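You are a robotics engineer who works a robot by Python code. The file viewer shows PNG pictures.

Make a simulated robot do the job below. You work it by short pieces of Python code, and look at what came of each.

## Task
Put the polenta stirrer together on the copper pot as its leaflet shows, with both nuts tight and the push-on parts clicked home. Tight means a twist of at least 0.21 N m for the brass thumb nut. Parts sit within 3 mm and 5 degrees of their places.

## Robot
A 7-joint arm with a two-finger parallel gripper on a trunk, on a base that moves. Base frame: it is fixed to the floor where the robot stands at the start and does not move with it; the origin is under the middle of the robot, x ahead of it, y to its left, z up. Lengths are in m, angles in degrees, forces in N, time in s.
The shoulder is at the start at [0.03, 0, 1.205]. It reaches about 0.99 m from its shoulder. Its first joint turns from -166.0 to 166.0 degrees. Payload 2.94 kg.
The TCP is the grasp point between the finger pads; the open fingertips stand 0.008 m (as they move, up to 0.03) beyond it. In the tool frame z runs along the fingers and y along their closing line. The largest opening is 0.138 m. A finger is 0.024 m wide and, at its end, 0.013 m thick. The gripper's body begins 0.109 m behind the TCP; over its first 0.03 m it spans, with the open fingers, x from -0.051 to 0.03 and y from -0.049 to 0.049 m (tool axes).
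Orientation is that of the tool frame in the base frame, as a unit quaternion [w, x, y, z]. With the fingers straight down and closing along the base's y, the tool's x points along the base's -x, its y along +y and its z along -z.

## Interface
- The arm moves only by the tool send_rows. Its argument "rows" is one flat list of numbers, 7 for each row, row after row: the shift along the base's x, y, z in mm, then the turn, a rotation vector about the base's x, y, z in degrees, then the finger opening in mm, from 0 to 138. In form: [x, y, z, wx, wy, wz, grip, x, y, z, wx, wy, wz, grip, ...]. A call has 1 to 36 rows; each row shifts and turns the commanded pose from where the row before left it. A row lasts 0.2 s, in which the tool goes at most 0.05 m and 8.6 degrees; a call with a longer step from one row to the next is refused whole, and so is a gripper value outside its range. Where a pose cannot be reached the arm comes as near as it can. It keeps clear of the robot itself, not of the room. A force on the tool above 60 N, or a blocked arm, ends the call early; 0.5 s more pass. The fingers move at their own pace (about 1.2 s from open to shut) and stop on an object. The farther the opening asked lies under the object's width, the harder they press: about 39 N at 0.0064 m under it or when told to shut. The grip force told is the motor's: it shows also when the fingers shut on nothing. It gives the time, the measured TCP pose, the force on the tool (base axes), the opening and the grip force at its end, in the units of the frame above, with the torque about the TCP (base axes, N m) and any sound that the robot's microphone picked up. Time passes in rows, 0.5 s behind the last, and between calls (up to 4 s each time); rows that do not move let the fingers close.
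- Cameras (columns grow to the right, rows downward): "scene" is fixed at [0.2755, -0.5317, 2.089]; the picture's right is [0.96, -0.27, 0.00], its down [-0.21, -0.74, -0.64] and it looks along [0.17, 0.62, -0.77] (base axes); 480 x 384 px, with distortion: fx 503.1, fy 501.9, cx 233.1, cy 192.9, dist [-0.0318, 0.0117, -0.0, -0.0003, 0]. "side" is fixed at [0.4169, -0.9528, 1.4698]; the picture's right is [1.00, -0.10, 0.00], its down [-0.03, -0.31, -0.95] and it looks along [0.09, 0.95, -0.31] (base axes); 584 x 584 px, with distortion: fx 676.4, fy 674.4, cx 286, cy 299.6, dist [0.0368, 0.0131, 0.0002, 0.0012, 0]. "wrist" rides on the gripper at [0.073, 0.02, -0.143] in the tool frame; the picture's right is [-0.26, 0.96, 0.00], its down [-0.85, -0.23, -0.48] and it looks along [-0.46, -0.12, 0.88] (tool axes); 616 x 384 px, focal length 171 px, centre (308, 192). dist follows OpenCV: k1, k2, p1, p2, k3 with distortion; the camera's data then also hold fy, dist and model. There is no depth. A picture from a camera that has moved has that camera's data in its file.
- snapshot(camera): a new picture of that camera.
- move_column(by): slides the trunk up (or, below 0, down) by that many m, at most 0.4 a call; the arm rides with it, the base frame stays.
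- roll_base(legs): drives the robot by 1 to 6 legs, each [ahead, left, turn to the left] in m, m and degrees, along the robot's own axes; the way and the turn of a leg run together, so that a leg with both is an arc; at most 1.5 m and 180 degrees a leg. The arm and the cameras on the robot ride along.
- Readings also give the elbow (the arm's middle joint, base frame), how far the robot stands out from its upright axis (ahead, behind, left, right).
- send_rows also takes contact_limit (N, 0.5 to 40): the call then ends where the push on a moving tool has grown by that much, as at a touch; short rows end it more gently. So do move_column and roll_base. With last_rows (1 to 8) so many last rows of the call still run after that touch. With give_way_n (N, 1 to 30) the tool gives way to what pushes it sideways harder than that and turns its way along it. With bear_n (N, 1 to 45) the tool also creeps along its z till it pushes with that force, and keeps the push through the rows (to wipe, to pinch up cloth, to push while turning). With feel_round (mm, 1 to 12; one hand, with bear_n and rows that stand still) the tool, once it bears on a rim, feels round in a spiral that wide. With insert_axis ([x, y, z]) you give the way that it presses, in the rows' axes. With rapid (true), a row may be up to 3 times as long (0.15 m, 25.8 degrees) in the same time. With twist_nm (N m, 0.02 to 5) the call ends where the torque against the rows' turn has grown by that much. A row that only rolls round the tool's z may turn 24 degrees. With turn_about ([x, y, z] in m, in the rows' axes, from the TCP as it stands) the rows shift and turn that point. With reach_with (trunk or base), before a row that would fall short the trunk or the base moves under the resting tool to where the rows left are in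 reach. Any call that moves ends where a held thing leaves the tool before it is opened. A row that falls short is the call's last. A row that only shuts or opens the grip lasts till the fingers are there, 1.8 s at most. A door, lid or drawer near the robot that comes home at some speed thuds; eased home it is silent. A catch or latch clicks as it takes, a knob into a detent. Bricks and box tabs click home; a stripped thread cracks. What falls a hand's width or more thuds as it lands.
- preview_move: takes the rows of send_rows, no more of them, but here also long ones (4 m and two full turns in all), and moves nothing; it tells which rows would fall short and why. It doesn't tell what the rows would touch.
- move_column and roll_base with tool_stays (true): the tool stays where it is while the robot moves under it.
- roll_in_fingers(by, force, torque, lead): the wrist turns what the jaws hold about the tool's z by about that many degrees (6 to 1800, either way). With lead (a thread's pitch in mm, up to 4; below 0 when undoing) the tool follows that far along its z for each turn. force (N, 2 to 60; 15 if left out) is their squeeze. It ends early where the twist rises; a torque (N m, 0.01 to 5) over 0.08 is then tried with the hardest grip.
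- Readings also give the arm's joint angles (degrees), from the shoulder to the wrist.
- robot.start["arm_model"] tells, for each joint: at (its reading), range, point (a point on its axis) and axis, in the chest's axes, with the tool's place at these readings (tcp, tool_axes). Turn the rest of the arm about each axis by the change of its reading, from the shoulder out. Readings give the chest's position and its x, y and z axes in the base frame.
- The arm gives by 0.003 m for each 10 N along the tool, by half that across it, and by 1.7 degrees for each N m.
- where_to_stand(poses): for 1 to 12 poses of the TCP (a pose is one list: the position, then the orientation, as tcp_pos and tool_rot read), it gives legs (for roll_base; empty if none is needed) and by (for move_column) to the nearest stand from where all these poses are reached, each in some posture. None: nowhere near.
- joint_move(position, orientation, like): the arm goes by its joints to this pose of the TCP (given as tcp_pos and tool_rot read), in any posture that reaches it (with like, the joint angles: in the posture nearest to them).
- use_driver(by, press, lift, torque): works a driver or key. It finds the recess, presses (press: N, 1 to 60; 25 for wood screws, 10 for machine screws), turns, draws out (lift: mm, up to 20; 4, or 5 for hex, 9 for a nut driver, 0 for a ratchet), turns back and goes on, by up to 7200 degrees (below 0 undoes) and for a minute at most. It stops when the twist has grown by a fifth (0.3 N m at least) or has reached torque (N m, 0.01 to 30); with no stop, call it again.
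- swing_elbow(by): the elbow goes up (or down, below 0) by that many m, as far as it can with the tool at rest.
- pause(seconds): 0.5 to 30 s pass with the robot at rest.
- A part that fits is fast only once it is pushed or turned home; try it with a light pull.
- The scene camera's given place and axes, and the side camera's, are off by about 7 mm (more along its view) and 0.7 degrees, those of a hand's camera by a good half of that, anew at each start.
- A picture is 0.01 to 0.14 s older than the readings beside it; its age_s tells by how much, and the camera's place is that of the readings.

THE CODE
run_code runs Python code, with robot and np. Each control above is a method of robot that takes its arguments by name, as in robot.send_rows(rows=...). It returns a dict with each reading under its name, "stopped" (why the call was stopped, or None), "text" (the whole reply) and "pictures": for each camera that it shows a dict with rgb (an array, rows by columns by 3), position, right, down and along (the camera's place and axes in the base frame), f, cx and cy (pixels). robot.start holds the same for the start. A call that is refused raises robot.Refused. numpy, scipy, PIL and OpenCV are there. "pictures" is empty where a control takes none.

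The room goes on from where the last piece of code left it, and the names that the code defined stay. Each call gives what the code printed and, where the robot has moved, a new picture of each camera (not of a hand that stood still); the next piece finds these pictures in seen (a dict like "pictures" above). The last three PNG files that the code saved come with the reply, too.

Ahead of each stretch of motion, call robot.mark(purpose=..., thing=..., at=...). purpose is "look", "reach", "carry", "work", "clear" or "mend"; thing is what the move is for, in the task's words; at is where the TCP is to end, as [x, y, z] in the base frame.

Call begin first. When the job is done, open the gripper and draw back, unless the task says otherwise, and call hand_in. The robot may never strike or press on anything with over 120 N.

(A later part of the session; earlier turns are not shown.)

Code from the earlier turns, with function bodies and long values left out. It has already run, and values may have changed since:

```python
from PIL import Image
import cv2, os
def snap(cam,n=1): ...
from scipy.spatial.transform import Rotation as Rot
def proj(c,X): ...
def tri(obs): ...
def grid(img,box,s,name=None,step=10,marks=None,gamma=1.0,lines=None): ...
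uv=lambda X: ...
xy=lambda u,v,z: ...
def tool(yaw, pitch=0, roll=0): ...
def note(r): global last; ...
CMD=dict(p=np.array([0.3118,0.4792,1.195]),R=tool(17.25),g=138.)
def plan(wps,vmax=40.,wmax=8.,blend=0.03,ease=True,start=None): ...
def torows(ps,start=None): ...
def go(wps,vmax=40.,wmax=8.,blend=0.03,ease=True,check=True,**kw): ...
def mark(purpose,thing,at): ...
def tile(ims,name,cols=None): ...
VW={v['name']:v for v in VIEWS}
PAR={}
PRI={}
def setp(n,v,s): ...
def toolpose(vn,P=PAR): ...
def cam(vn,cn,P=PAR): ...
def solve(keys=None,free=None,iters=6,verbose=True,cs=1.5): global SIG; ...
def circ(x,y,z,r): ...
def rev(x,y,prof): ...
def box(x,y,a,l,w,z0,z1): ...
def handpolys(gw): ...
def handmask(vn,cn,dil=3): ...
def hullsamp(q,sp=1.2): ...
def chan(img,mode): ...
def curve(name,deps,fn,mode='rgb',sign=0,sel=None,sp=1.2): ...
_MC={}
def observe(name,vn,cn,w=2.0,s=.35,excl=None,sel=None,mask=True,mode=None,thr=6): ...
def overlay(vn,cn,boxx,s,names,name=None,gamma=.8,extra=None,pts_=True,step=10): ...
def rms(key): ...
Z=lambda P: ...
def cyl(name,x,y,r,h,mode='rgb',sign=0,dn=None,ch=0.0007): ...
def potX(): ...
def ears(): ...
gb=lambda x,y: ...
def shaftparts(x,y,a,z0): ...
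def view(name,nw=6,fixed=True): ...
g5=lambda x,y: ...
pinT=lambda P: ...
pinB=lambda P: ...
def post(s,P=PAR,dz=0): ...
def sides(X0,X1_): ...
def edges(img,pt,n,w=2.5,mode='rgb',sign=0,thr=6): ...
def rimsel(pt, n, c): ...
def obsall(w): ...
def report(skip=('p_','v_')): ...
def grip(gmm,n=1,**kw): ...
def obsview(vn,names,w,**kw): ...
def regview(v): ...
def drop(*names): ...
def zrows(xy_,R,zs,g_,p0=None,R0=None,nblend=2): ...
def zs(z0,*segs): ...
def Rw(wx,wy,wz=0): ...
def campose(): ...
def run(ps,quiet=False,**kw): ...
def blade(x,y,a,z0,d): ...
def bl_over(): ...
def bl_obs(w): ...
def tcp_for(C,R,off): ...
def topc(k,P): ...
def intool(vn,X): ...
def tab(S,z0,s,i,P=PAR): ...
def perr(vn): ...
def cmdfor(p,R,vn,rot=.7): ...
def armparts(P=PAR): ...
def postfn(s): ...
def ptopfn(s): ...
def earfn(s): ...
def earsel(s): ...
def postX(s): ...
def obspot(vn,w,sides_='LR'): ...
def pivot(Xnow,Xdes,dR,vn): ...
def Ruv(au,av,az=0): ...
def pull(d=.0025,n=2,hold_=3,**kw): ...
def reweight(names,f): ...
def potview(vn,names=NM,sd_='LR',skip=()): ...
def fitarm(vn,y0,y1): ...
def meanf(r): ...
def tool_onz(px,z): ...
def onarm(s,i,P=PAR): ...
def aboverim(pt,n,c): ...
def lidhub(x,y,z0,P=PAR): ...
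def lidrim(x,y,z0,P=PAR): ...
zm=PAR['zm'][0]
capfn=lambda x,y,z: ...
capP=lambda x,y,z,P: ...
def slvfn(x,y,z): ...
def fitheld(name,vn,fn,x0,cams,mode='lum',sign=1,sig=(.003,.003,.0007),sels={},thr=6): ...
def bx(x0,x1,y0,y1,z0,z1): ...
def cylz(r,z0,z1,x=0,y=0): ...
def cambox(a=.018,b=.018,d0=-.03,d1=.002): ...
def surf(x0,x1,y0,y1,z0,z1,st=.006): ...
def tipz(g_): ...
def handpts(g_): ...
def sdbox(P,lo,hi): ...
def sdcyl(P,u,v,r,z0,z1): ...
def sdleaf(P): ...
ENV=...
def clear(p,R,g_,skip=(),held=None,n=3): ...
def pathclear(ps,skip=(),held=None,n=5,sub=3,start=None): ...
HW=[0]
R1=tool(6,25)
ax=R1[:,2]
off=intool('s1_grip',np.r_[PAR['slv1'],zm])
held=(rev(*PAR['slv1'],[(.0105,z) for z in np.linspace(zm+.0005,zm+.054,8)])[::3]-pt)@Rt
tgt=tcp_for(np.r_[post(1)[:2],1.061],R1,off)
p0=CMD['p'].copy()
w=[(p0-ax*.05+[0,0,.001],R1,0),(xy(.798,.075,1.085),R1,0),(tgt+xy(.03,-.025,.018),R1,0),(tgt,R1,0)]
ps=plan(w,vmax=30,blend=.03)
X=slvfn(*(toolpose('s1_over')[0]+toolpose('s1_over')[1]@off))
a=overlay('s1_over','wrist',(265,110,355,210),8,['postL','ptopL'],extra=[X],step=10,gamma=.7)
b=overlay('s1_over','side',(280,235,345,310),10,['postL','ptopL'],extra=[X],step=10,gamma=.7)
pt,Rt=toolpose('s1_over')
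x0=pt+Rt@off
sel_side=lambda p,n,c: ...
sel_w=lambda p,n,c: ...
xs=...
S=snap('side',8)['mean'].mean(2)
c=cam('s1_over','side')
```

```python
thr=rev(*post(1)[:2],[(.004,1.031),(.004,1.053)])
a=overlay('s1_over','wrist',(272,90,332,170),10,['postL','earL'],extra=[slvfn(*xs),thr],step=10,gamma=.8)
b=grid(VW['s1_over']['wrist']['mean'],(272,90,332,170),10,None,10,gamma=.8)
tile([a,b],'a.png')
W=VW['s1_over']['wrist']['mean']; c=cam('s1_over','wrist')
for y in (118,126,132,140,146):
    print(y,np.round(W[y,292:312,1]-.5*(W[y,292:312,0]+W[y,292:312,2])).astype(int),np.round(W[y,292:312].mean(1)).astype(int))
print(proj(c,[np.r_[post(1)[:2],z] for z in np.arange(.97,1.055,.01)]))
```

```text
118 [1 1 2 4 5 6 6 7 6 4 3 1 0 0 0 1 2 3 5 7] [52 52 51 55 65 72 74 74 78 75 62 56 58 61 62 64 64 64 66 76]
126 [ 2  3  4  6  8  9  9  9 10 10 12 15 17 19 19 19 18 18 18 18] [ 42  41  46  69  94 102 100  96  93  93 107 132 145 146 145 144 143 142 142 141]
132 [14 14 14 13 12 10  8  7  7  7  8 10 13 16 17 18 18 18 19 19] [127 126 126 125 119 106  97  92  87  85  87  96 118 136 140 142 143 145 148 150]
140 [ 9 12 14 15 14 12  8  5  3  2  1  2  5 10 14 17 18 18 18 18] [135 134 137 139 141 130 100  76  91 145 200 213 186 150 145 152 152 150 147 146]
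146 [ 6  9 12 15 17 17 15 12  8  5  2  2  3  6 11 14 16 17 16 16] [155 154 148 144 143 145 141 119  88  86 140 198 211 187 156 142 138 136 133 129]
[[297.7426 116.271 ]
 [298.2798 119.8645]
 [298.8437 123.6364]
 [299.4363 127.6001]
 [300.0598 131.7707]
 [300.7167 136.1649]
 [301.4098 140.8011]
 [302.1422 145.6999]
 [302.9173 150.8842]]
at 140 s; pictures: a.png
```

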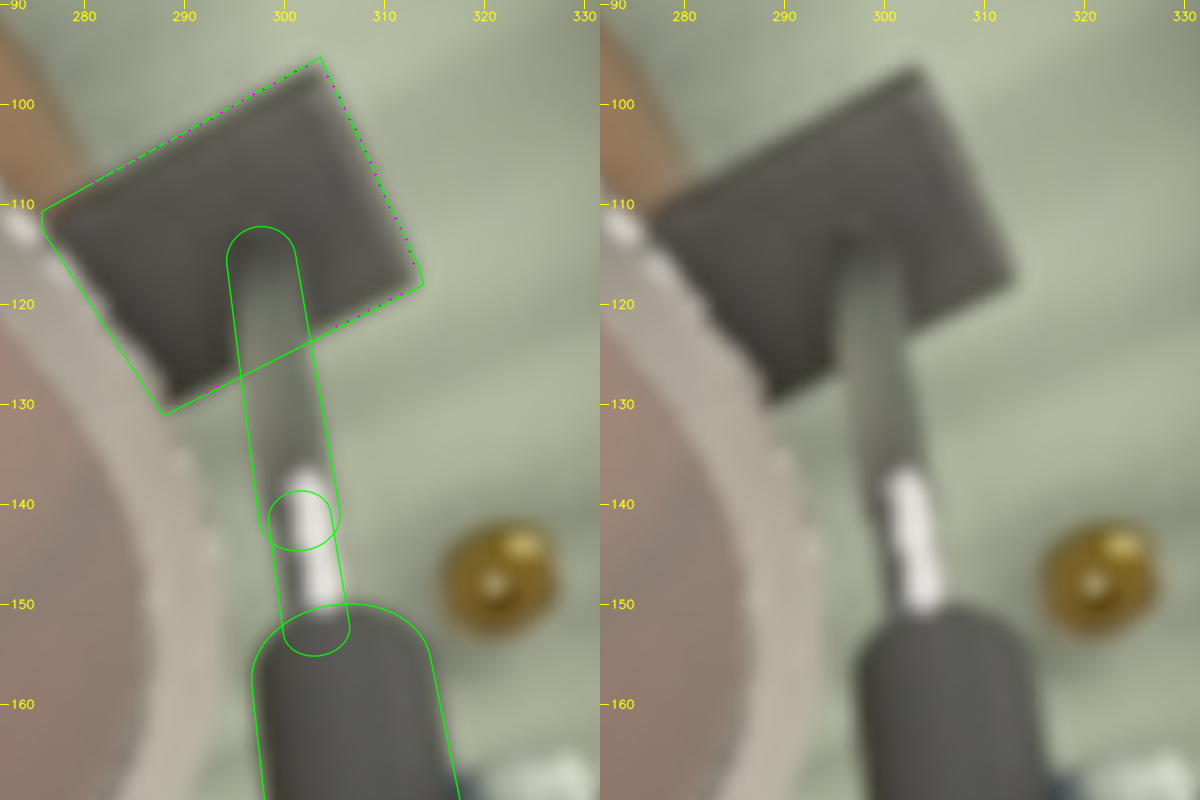

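```python
tg=CMD['p']+(post(1)-xs)*[1,1,0]; z0=CMD['p'][2]; zend=z0-(xs[2]-.9665)
R1c=Rw(-.12,-.12)@R1
print(tg-CMD['p'],zend)
mark('carry','second sleeve',[tg[0],tg[1],zend])
r=run(zrows(tg,R1,zs(z0,(z0-.004,.002),(z0-.014,.0025),(zend+.005,.005),(zend-.002,.0014)),0),contact_limit=6)
```

```text
[ 0.0005 -0.0021  0.    ] 1.0223294788961628
stopped: stopped in row 27: the force on the tool changed by as much as was asked; the commanded pose now lies on the row's line, as far along as the tool got | clock: 145.5 | force: [-0.2, 1.5, 0.4] | ft_torque: [-0.03, 0.03, 0.04] | grip_width: 0.0218 | gripper_force: 38.7 | joint angles: [-21.1, 22.0, 2.8, 121.0, -44.0, 21.8, 74.3]
   >> joints allow a turn about the tool's z of: [200.0, -270.0] / stopped in row 27: the force on the tool changed by as much as was asked; the commanded pose now lies on the row's line, as far along as the tool got
   tcp [0.5998 0.3631 1.0236] uvz [0.6809 0.1672 1.0236] meas-cmd mm [-0.6  0.4  0. ] deg [ 0.28  0.12 -0.38]
at 146 s; pictures: scene, wrist, side
```

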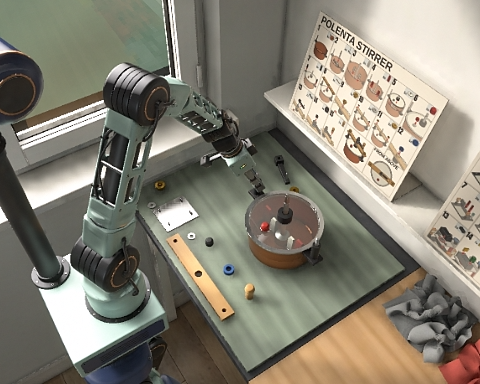

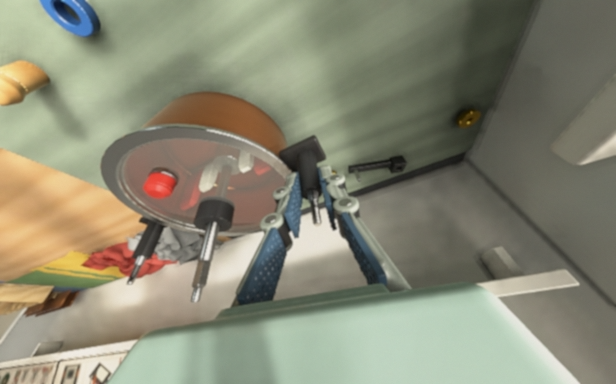

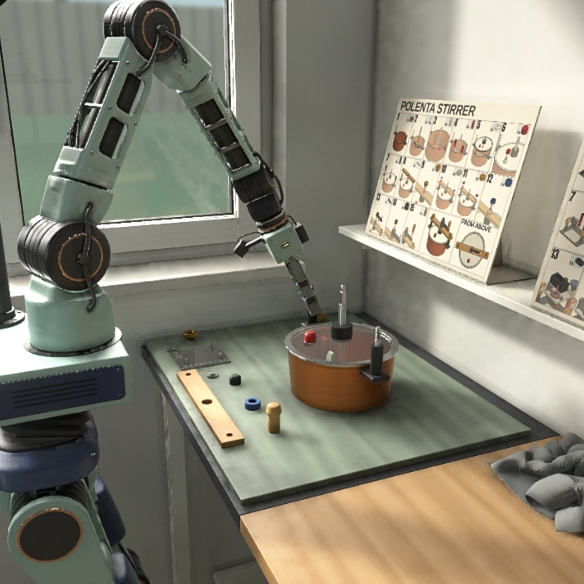

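```python
v=view('s1_on',6)
ENV['postL']=lambda P:np.minimum(np.minimum(sdcyl(P,.6878,.1675,.0055,.96,1.054),sdcyl(P,.6878,.1675,.011,.96,1.021)),sdbox(P,[.669,.13,.958],[.706,.188,.967]))
HW[0]=0
yb=np.degrees(PAR['br'][2]); Rb=tool(yb); print(yb)
hov=np.r_[PAR['br'][:2],1.127]
p0=CMD['p'].copy(); st=dict(CMD,g=38)
w=[(p0-ax*.05+xy(-.012,0,0),R1,38),(hov,Rb,58)]
ps=plan(w,vmax=40,blend=.03,start=st); print(len(ps),pathclear(ps,start=st,n=6))
t=robot.preview_move(rows=torows([(p0,R1,38)]+ps))['text']; print(t)
Image.fromarray(overlay('s1_on','wrist',(260,120,360,240),7,['earL'],step=10,gamma=.6)).save('a.png')
```

```text
view s1_on cam-derived tcp [0.5998 0.3631 1.0236] minus cmd mm [-0.6  0.4  0. ] deg [ 0.28  0.12 -0.38]
107.18604057632133
16 [(4.6, 1, 'tips', 'postL'), (6.0, 0, 'knuck', 'postL'), (18.7, 0, 'tips', 'pot'), (22.2, 0, 'tips', 'lid'), (31.6, 0, 'knuck', 'lid'), (37.8, 0, 'knuck', 'pot')]
every row is in reach
at 146 s; pictures: scene, wrist, side, a.png
```

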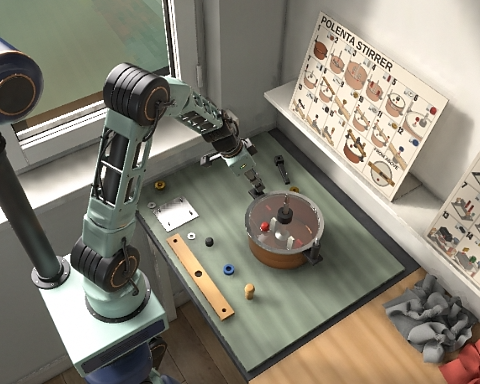

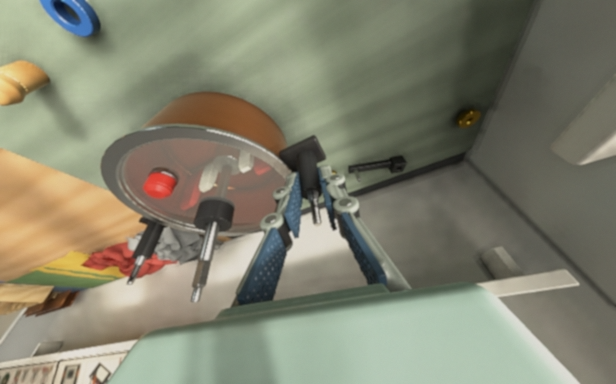

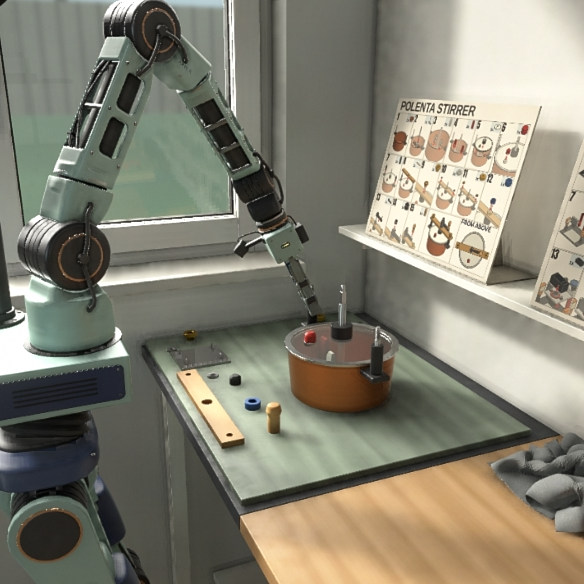

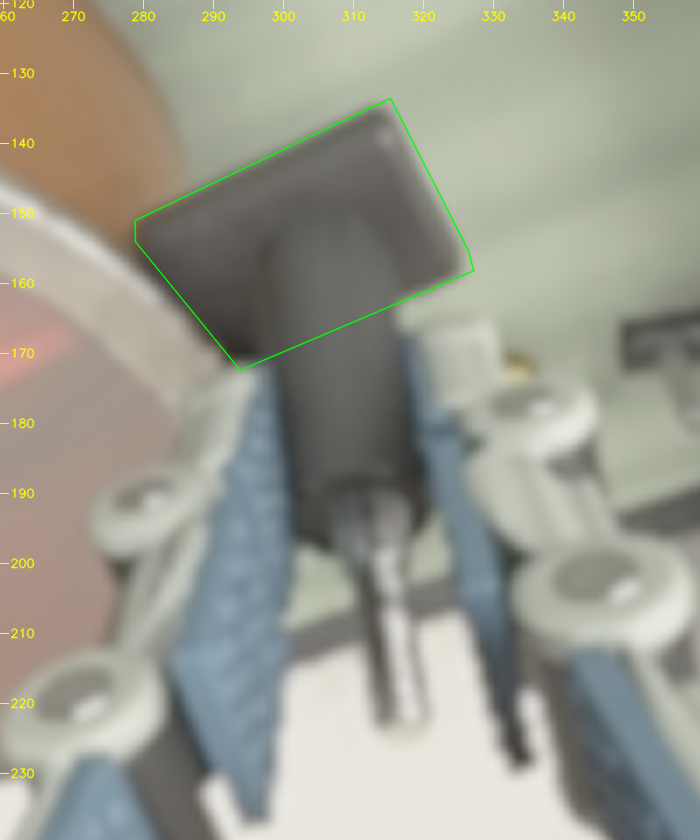

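```python
hd=np.array([np.cos(np.radians(6)),np.sin(np.radians(6)),0])
w=[(p0-ax*.05-hd*.012,R1,38),(hov,Rb,58)]
mark('clear','second sleeve',w[0][0])
r=grip(38)
mark('reach','wooden bridge',np.r_[PAR['br'][:2],.904])
r=go(w,vmax=40,blend=.03)
print(r['text'])
```

```text
stopped: None | clock: 146.3 | force: [-0.1, 0.6, 0.8] | ft_torque: [0.01, 0.0, 0.03] | grip_width: 0.038 | gripper_force: 0.0 | joint angles: [-21.0, 21.9, 2.8, 121.1, -44.0, 21.7, 74.1]
   >> mean force: [-0.05, 0.27, 0.38] / joints allow a turn about the tool's z of: [200.0, -270.0]
   tcp [0.6002 0.3629 1.0231] uvz [0.6812 0.1668 1.0231] meas-cmd mm [-0.2  0.1 -0.5] deg [ 0.25  0.13 -0.28]
stopped: stopped in row 12: the arm was blocked (arm near the robot's body); the commanded pose is now the measured one | clock: 149.0 | force: [-0.3, 0.4, 0.1] | ft_torque: [0.06, -0.04, -0.03] | grip_width: 0.0533 | gripper_force: 0.0 | joint angles: [-3.2, -8.2, 9.6, 138.1, 4.2, 38.4, -39.2]
   >> joints allow a turn about the tool's z of: [0.0, -140.0] / stops so far: 1 / stopped in row 12: the arm was blocked (arm near the robot's body); the commanded pose is now the measured one
   tcp [0.4594 0.2598 1.1034] uvz [0.516  0.1105 1.1034] meas-cmd mm [ 0.6 -0.7 -0.1] deg [ 0.23 -0.32 -0.5 ]
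clock: 149.0
tcp_pos: [0.4594, 0.2601, 1.1025]
tool_rot: [0.103, -0.545, 0.832, 0.006]
force: [-0.3, 0.4, 0.1]
ft_torque: [0.06, -0.04, -0.03]
grip_width: 0.0533
gripper_force: 0.0
joint angles: [-3.2, -8.2, 9.6, 138.1, 4.2, 38.4, -39.2]
elbow: [0.1616, 0.0861, 1.5653]
joints allow a turn about the tool's z of: [0.0, -140.0]
trunk travel left (down, up): [-0.427, 0.027]
robot x, y, heading: [0.1515, 0.0763, 17.5]
stands out: [0.39, 0.283, 0.283, 0.283]
chest position: [0.1504, 0.0776, 1.2065]
chest axes: [[0.955, 0.2965, 0.0003], [-0.2965, 0.955, 0.0002], [-0.0003, -0.0003, 1.0]]
stops so far: 1
stopped in row 12: the arm was blocked (arm near the robot's body); the commanded pose is now the measured one
at 149 s; pictures: scene, wrist, side
```

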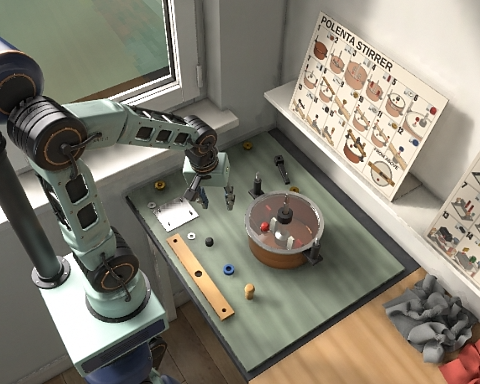

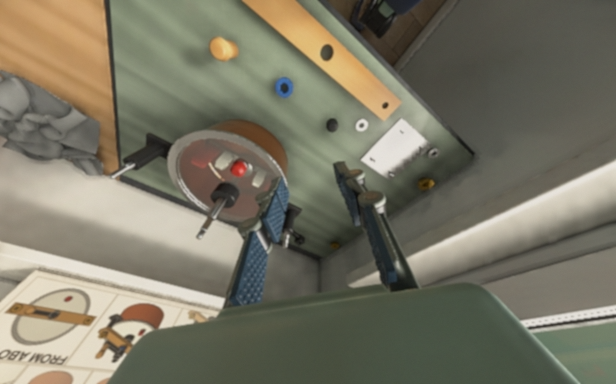

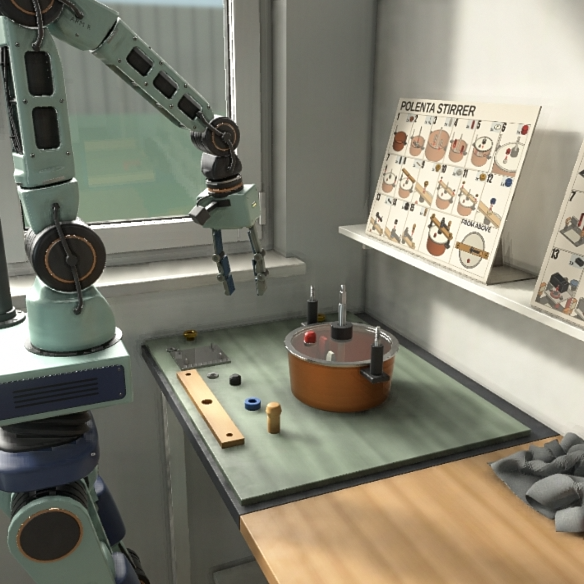

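```python
v=view('blocked',6)
AM=robot.start['arm_model']
def fk(q):
    Rr=np.eye(3); t=np.zeros(3); pts=[]
    for i in range(7):
        a=np.array(AM['axis'][i]); a=a/np.linalg.norm(a); o=np.array(AM['point'][i]); pts.append(Rr@o+t)
        Ri=Rot.from_rotvec(a*np.radians(q[i]-AM['at'][i])).as_matrix()
        t=Rr@(o-Ri@o)+t; Rr=Rr@Ri
    return Rr@np.array(AM['tcp'])+t,Rr@np.array(AM['tool_axes']).T,np.array(pts)
q=last['joint angles']; p,R,pts=fk(q); CA=np.array(last['chest axes']).T; cp=np.array(last['chest position'])
print(cp+CA@p,last['tcp_pos'],cp+CA@pts[3],last['elbow']); print(np.round(CA@R-toolpose('blocked')[1],3))
for j4 in (2,10,20,30,40,100,120,130,135,138,140,143,147):
    q2=list(q); q2[3]=j4; P_=fk(q2)[2]; print(j4,round(np.linalg.norm(P_[5]-P_[1]),3),end=' | ')
print(); print('elbow in chest',pts[3],'wrist',pts[5])
Image.fromarray(grid(v['scene']['mean'],(0,0,240,330),4,None,20,gamma=.7)).save('a.png')
Image.fromarray(overlay('blocked','wrist',(180,0,480,220),4,['bridge','brhL','brhC','blue','blk'],step=20)).save('b.png')
```

```text
view blocked cam-derived tcp [0.4594 0.2598 1.1034] minus cmd mm [ 0.6 -0.7 -0.1] deg [ 0.23 -0.32 -0.5 ]
[0.4586 0.2589 1.1026] [0.4594, 0.2601, 1.1025] [0.1601 0.0855 1.5676] [0.1616, 0.0861, 1.5653]
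[[-0.001  0.    -0.   ]
 [ 0.001  0.001  0.001]
 [-0.001  0.001  0.   ]]
2 0.711 | 10 0.713 | 20 0.711 | 30 0.704 | 40 0.691 | 100 0.509 | 120 0.414 | 130 0.362 | 135 0.335 | 138 0.318 | 140 0.307 | 143 0.29 | 147 0.267 | 
elbow in chest [0.0118 0.0047 0.3611] wrist [0.2958 0.0638 0.1623]
at 149 s; pictures: a.png, b.png
```

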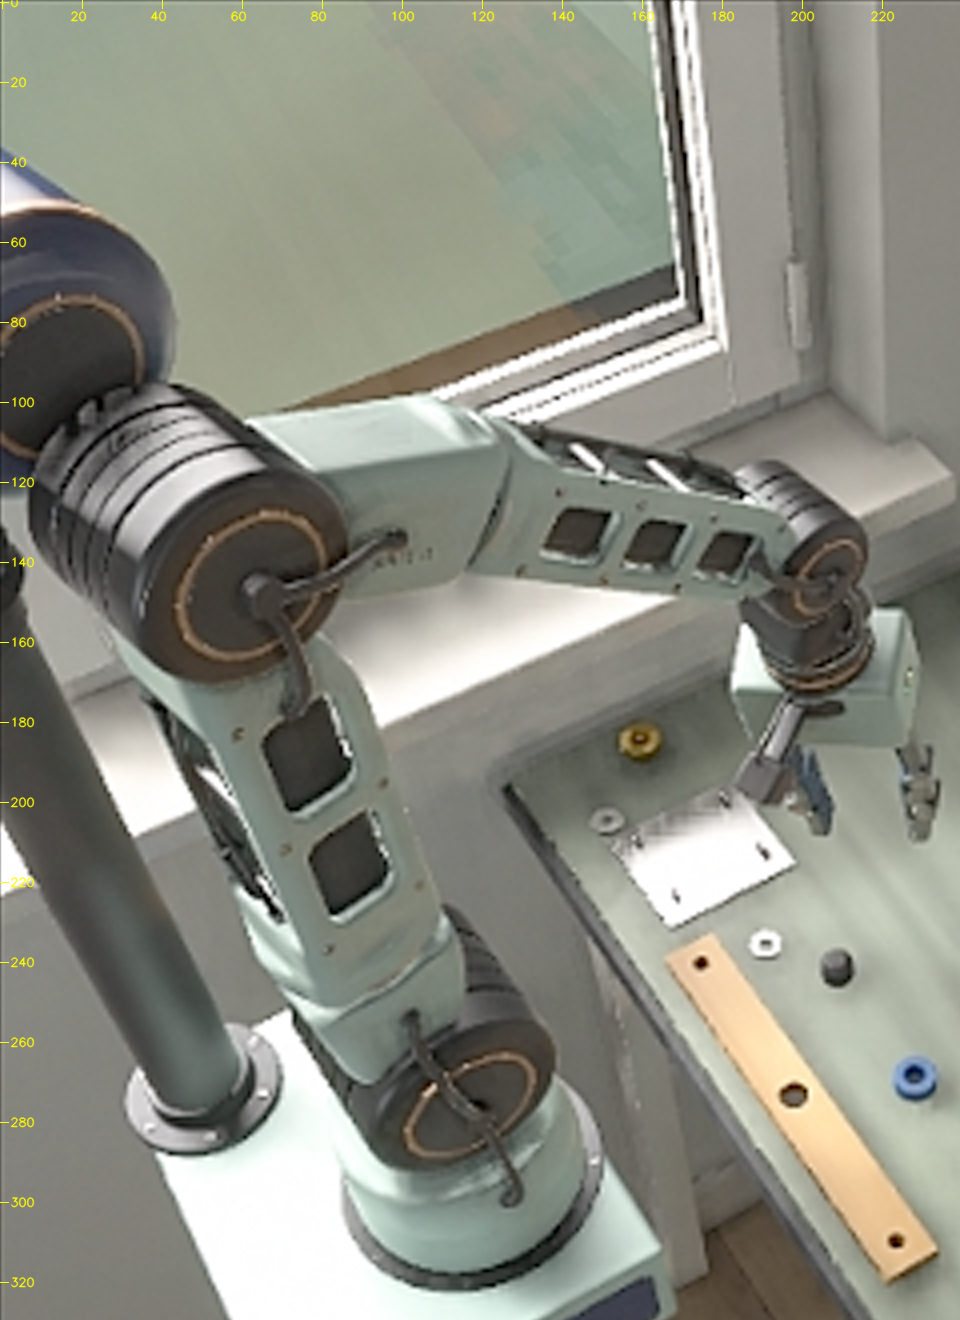

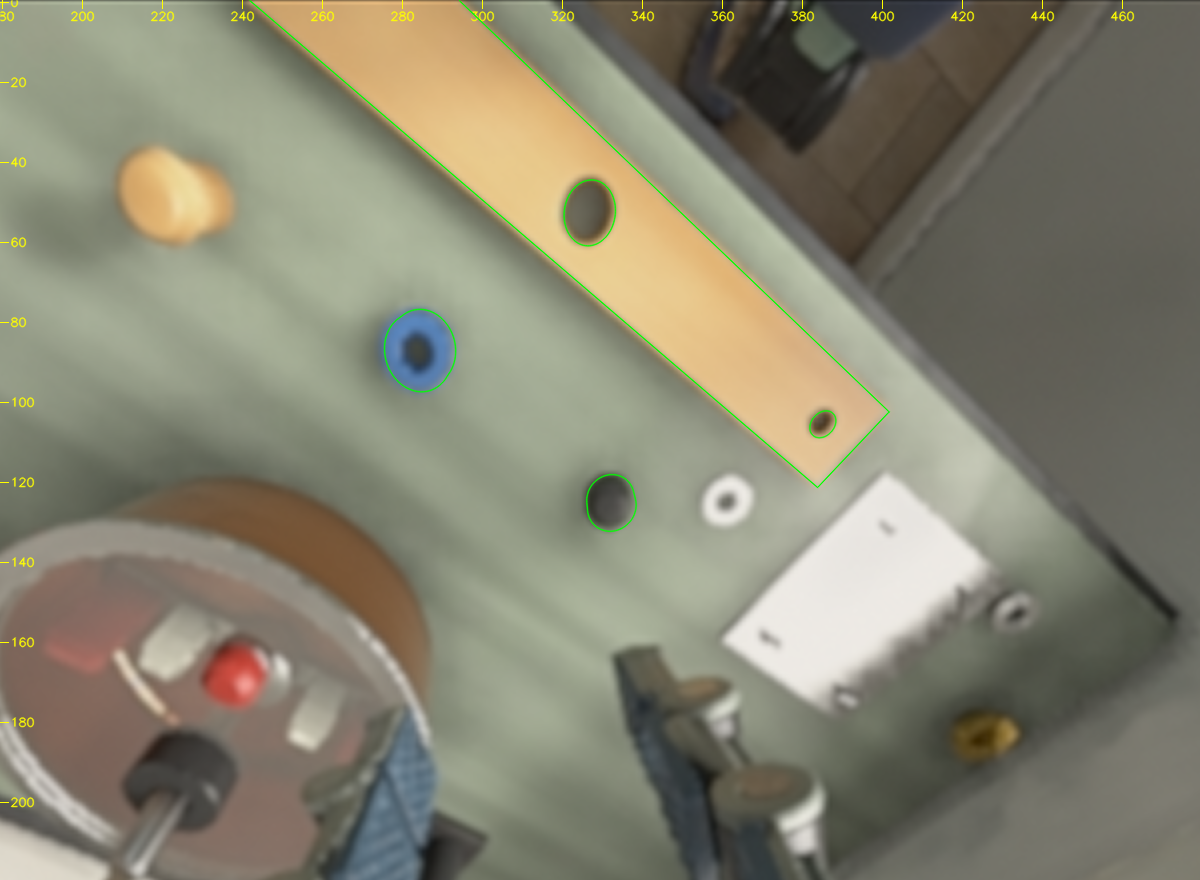

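```python
def crops(X,h_m=.03,views=None,cams=('wrist',),size=300,extra=None,name='a.png',cols=5,gamma=.7,maxn=15,names=[]):
    L=[]
    for vn in (views or VW):
        for cn in cams:
            if cn not in VW[vn]: continue
            c=cam(vn,cn); d=(X-c['t'])@c['R'][2]
            if d<.03: continue
            q=proj(c,X)[0]; H,W=VW[vn][cn]['mean'].shape[:2]
            if not(2<q[0]<W-2 and 2<q[1]<H-2): continue
            if cn=='wrist':
                if (vn,cn) not in _MC: _MC[(vn,cn)]=handmask(vn,cn,2)
                if _MC[(vn,cn)][int(q[1]),int(q[0])]: continue
            L.append((c['fx']/d,vn,cn,q))
    if views is None: L=sorted(L,key=lambda t:-t[0])[:maxn]
    ims=[]
    for s,vn,cn,q in L:
        h=int(np.ceil(h_m*s)); b=(int(q[0])-h,int(q[1])-h,int(q[0])+h,int(q[1])+h)
        o=overlay(vn,cn,b,size/(2*h),names,extra=extra,step=10,gamma=gamma); cv2.putText(o,vn+' '+cn,(20,size-8),0,.5,(0,255,255),1,cv2.LINE_AA); ims.append(o[:size,:size])
    tile(ims,name,cols); return [(vn,cn) for _,vn,cn,_ in L]
print(crops(xy(.825,.412,.88),name='a.png'))
print(crops(xy(.83,.15,.88),name='b.png'))
print(crops(xy(.488,.412,.882),name='c.png'))
```

```text
[('s1_on', 'wrist'), ('s2_bind', 'wrist'), ('r1_at', 'wrist'), ('w1_grip', 'wrist'), ('r1_grip', 'wrist'), ('sh_pre', 'wrist'), ('w1_pre', 'wrist'), ('w1_up', 'wrist'), ('s1_over', 'wrist'), ('s2_over', 'wrist'), ('way2', 'wrist'), ('red_over', 'wrist'), ('lid_on', 'wrist'), ('lid_over', 'wrist'), ('blocked', 'wrist')]
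[('s1_grip', 'wrist'), ('lid_at', 'wrist'), ('lid_grip', 'wrist'), ('w2_over', 'wrist'), ('s1_pre', 'wrist'), ('r2_over', 'wrist'), ('w2_grip', 'wrist'), ('w2_at', 'wrist'), ('r2_at', 'wrist'), ('r2_grip', 'wrist'), ('s2_at', 'wrist'), ('sh_grip', 'wrist'), ('s2_on', 'wrist'), ('s2_bind', 'wrist'), ('sh_pre', 'wrist')]
[('r2_grip', 'wrist'), ('r2_at', 'wrist'), ('lid_at', 'wrist'), ('lid_grip', 'wrist'), ('red_over', 'wrist'), ('way1', 'wrist'), ('blocked', 'wrist'), ('start', 'wrist'), ('stand', 'wrist')]
at 149 s; pictures: a.png, b.png, c.png
```

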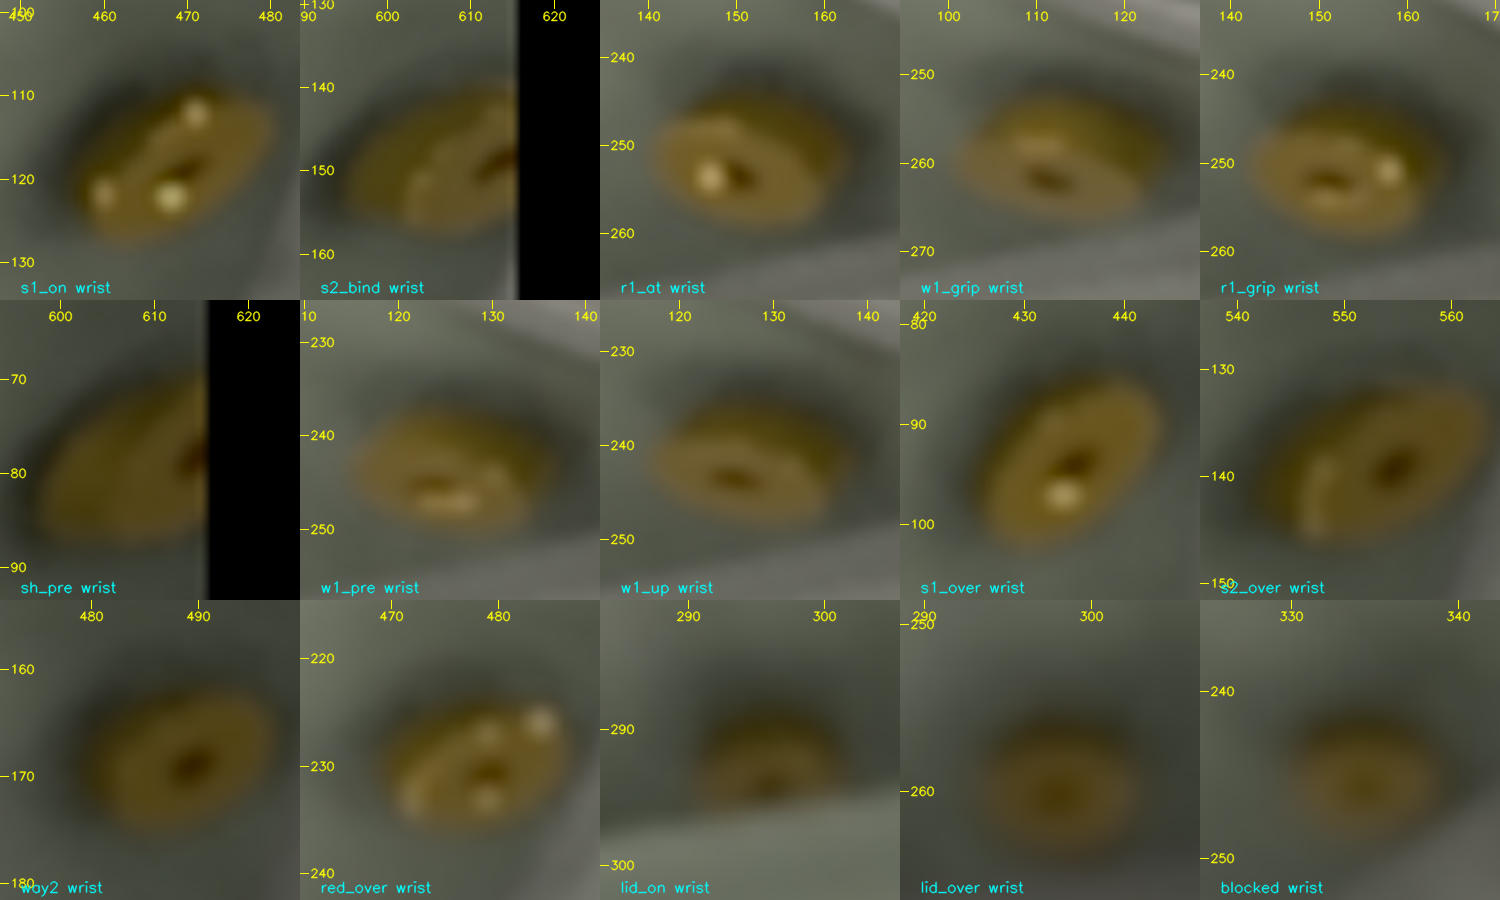

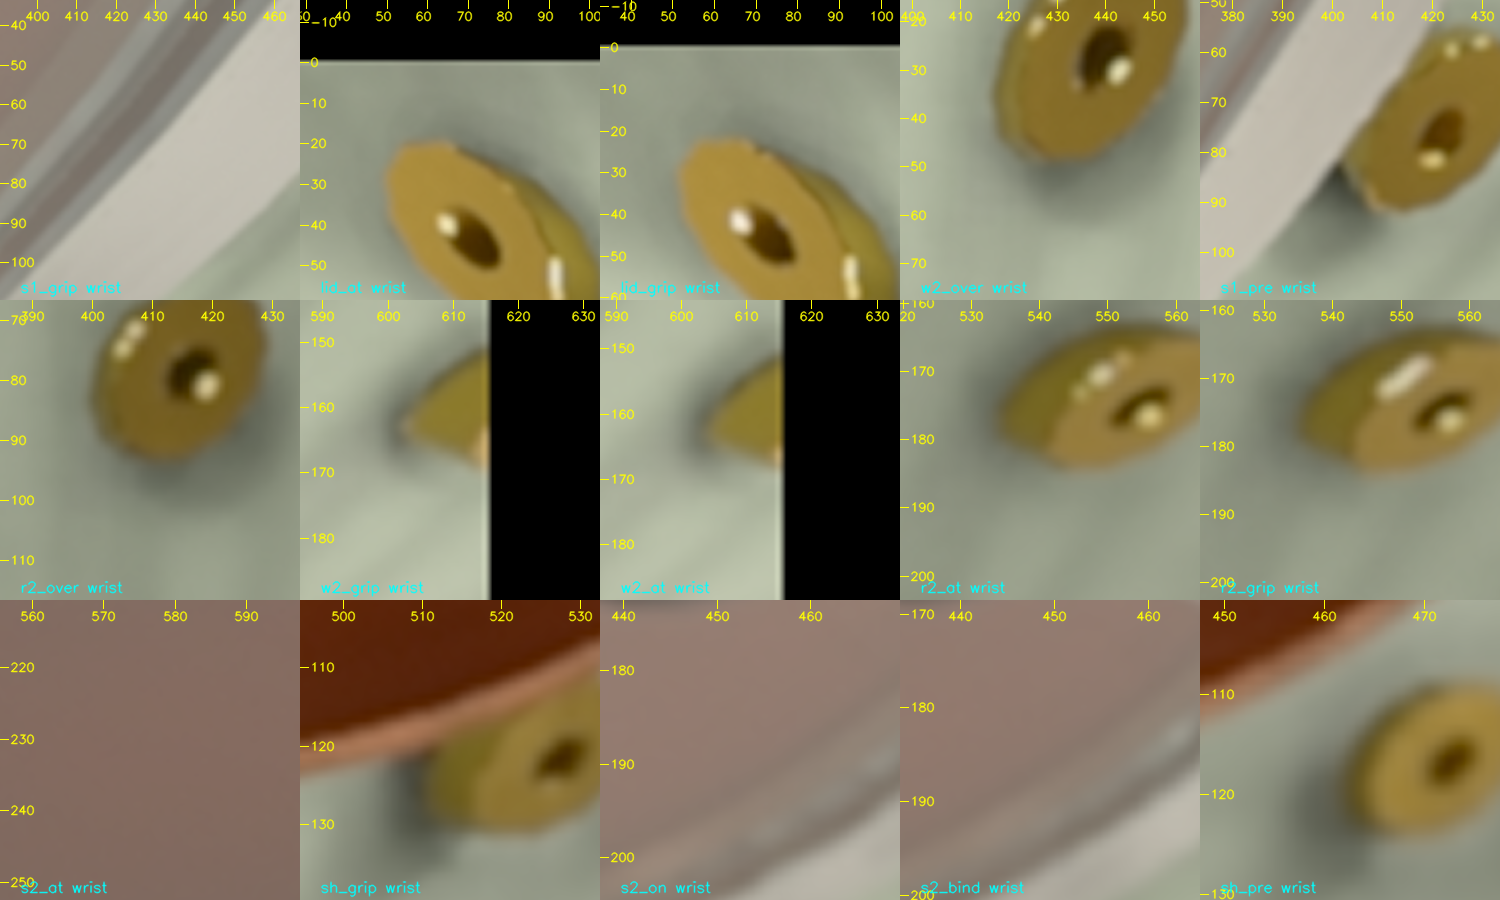

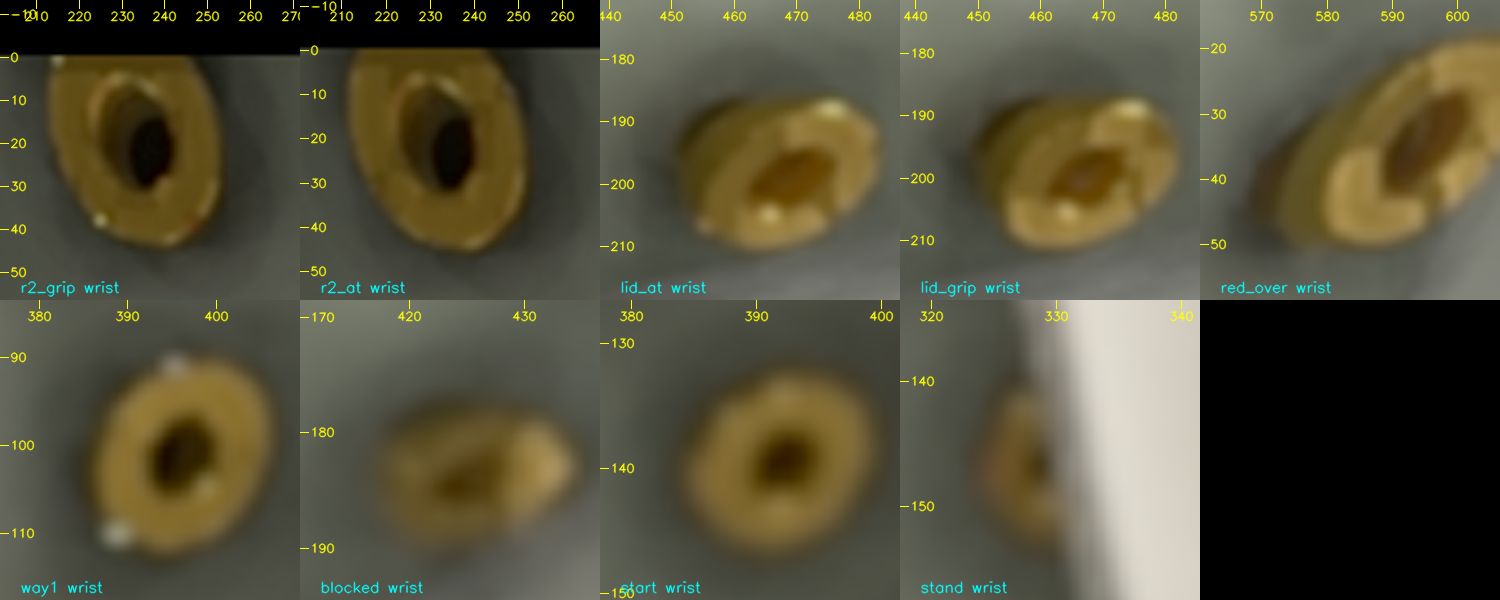

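```python
print(PRI['v_s1_pre'])
X=[]
for vn,px in (('lid_at',(69.5,43.5)),('s1_pre',(421.3,76.8)),('w2_over',(439.5,27.5)),('r2_over',(416.3,79.5)),('sh_pre',(473.3,116.5)),('r2_at',(555,175.5))):
    X.append((cam(vn,'wrist'),np.array(px)))
P,e=tri(X); print(uv(P),np.round(e,1)); N2=P
```

```text
(array([0., 0., 0., 0., 0., 0.]), array([0.001 , 0.001 , 0.001 , 0.0005, 0.0005, 0.0005]))
[0.8322 0.1639 0.887 ] [[ 0.1 -1.6]
 [ 0.8  1.4]
 [-0.2 -0.2]
 [-0.3 -0.7]
 [-0.3  0.1]
 [-0.2  0. ]]
at 149 s; pictures: none, as the robot has not moved
```

```python
setp('nutd',[.016,.014],[.003,.003]); setp('nut2',N2[:2],.004); setp('nut1',xy(.825,.412,0)[:2],.004)
def nutfn(x,y,z,P=PAR): r_,h=P['nutd']; return rev(x,y,[(r_-.0007,z),(r_,z+.0007),(r_,z+h-.0007),(r_-.0007,z+h)])
for k in('nut1','nut2'): curve(k,[k,'nutd'],lambda P,k=k:nutfn(*P[k],zm,P),'rgb',0,sp=1.2)
v1=['s1_on','r1_at','w1_grip','w1_up','s1_over','s2_over','way2','red_over','lid_over','blocked']
v2=['lid_at','lid_grip','w2_over','r2_over','r2_at','sh_pre','s1_over']
for w in(3,2,1.3):
    for vn in v1: observe('nut1',vn,'wrist',w,thr=3)
    for vn in v2: observe('nut2',vn,'wrist',w,thr=3)
    solve(free=['nut1','nut2','nutd'])
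print(uv(np.r_[PAR['nut1'],0]),uv(np.r_[PAR['nut2'],0]),PAR['nutd'])
crops(np.r_[PAR['nut1'],.88],views=v1,names=['nut1'],name='a.png'); crops(np.r_[PAR['nut2'],.88],views=v2,names=['nut2'],name='b.png',cols=4)
```

```text
solve: n 6 res 1026 mean cost 0.526 iters 6
solve: n 6 res 971 mean cost 0.376 iters 5
solve: n 6 res 857 mean cost 0.26 iters 5
[0.8229 0.411  0.    ] [0.8326 0.1643 0.    ] [0.0148 0.0147]
at 149 s; pictures: a.png, b.png
```

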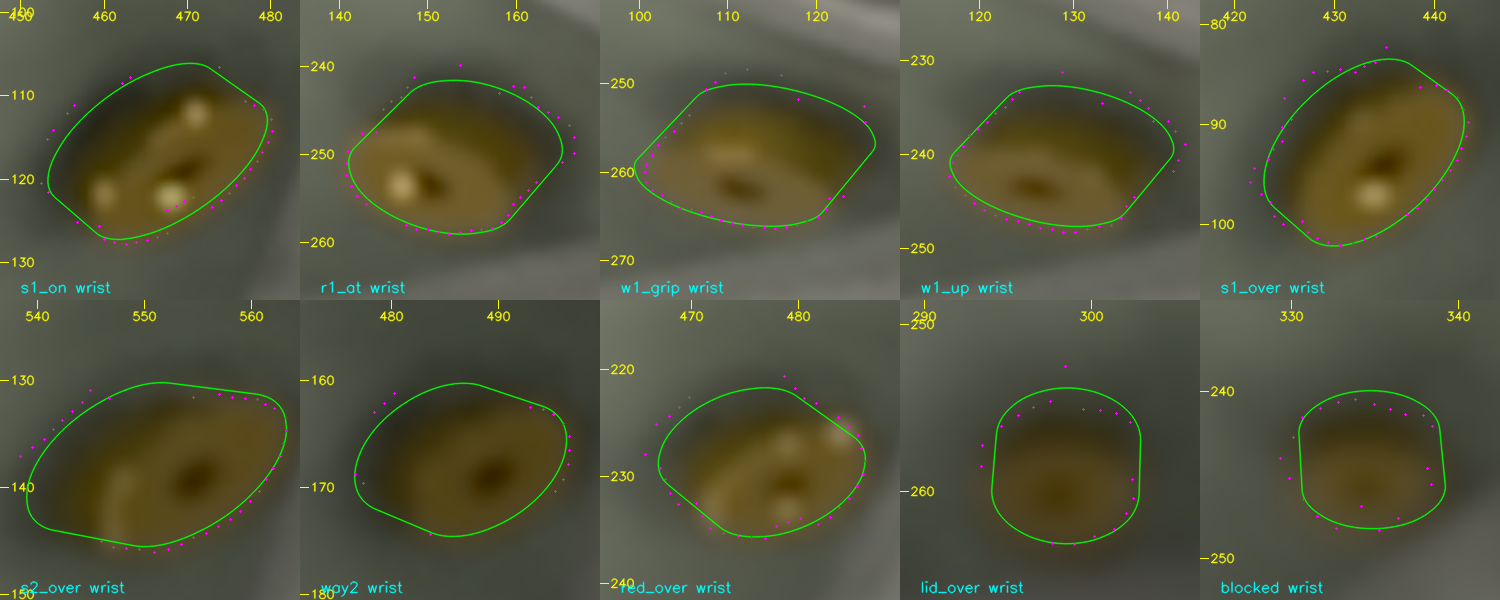

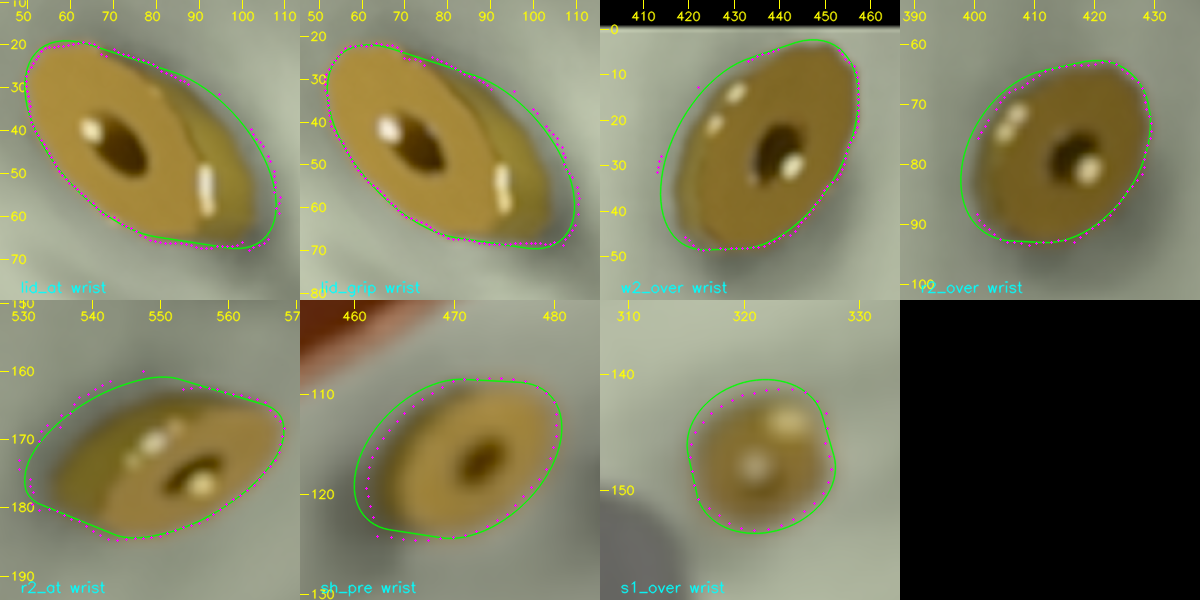

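```python
setp('nutd',[.015,.015,.004],[.002,.002,.003])
def nutfn(x,y,z,P=PAR): r_,h,hb=P['nutd']; return rev(x,y,[(r_-.0005,z+hb),(r_,z+hb+.0005),(r_,z+h-.0005),(r_-.0005,z+h)])
for k in('nut1','nut2'): curve(k,[k,'nutd'],lambda P,k=k:nutfn(*P[k],zm,P),'chroma',0,sp=1.2)
setp('bushd',[.016,.019,.012,.0097],[.002,.002,.003,.0005]); setp('bush',xy(.488,.412,0)[:2],.004)
def bushfn(x,y,z,P=PAR): r_,h,hb,rb=P['bushd']; return rev(x,y,[(r_-.0005,z+hb),(r_,z+hb+.0005),(r_,z+h-.0005),(r_-.0005,z+h)])
curve('bush',['bush','bushd'],lambda P:bushfn(*P['bush'],zm,P),'chroma',0,sp=1.2)
v3=['r2_grip','r2_at','lid_at','lid_grip','red_over','way1','blocked','start']
for w in(3,2,1.5):
    for vn in v1: observe('nut1',vn,'wrist',w,thr=2.5)
    for vn in v2: observe('nut2',vn,'wrist',w,thr=2.5)
    for vn in v3: observe('bush',vn,'wrist',w,thr=2.5)
    for cn in('side','scene'):
        observe('bush','blocked',cn,w,thr=2.5,mask=False)
    solve(free=['nut1','nut2','nutd','bush','bushd'])
print(uv(np.r_[PAR['nut1'],0]),uv(np.r_[PAR['nut2'],0]),PAR['nutd'],uv(np.r_[PAR['bush'],0]),PAR['bushd'])
crops(np.r_[PAR['nut2'],.88],views=v2,names=['nut2'],name='b.png',cols=4)
bb=rev(*PAR['bush'],[(.0097,zm),(.0097,zm+.012)])
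crops(np.r_[PAR['bush'],.882],views=['lid_at','red_over','way1','r2_at','blocked'],cams=('wrist','side'),names=['bush'],extra=[bb],name='a.png',cols=5)
print(crops(xy(.425,.37,.873),h_m=.025,name='c.png',maxn=10))
```

```text
solve: n 13 res 1507 mean cost 0.333 iters 5
solve: n 13 res 1446 mean cost 0.306 iters 3
solve: n 13 res 1374 mean cost 0.254 iters 4
[0.8247 0.4123 0.    ] [0.8334 0.164  0.    ] [0.0144 0.0143 0.0041] [0.4878 0.4131 0.    ] [0.0155 0.019  0.0123 0.0097]
[('w2_grip', 'wrist'), ('w2_at', 'wrist'), ('r2_grip', 'wrist'), ('r2_at', 'wrist'), ('lid_at', 'wrist'), ('lid_grip', 'wrist'), ('r1_at', 'wrist'), ('r1_grip', 'wrist'), ('way1', 'wrist'), ('blocked', 'wrist')]
at 149 s; pictures: b.png, a.png, c.png
```

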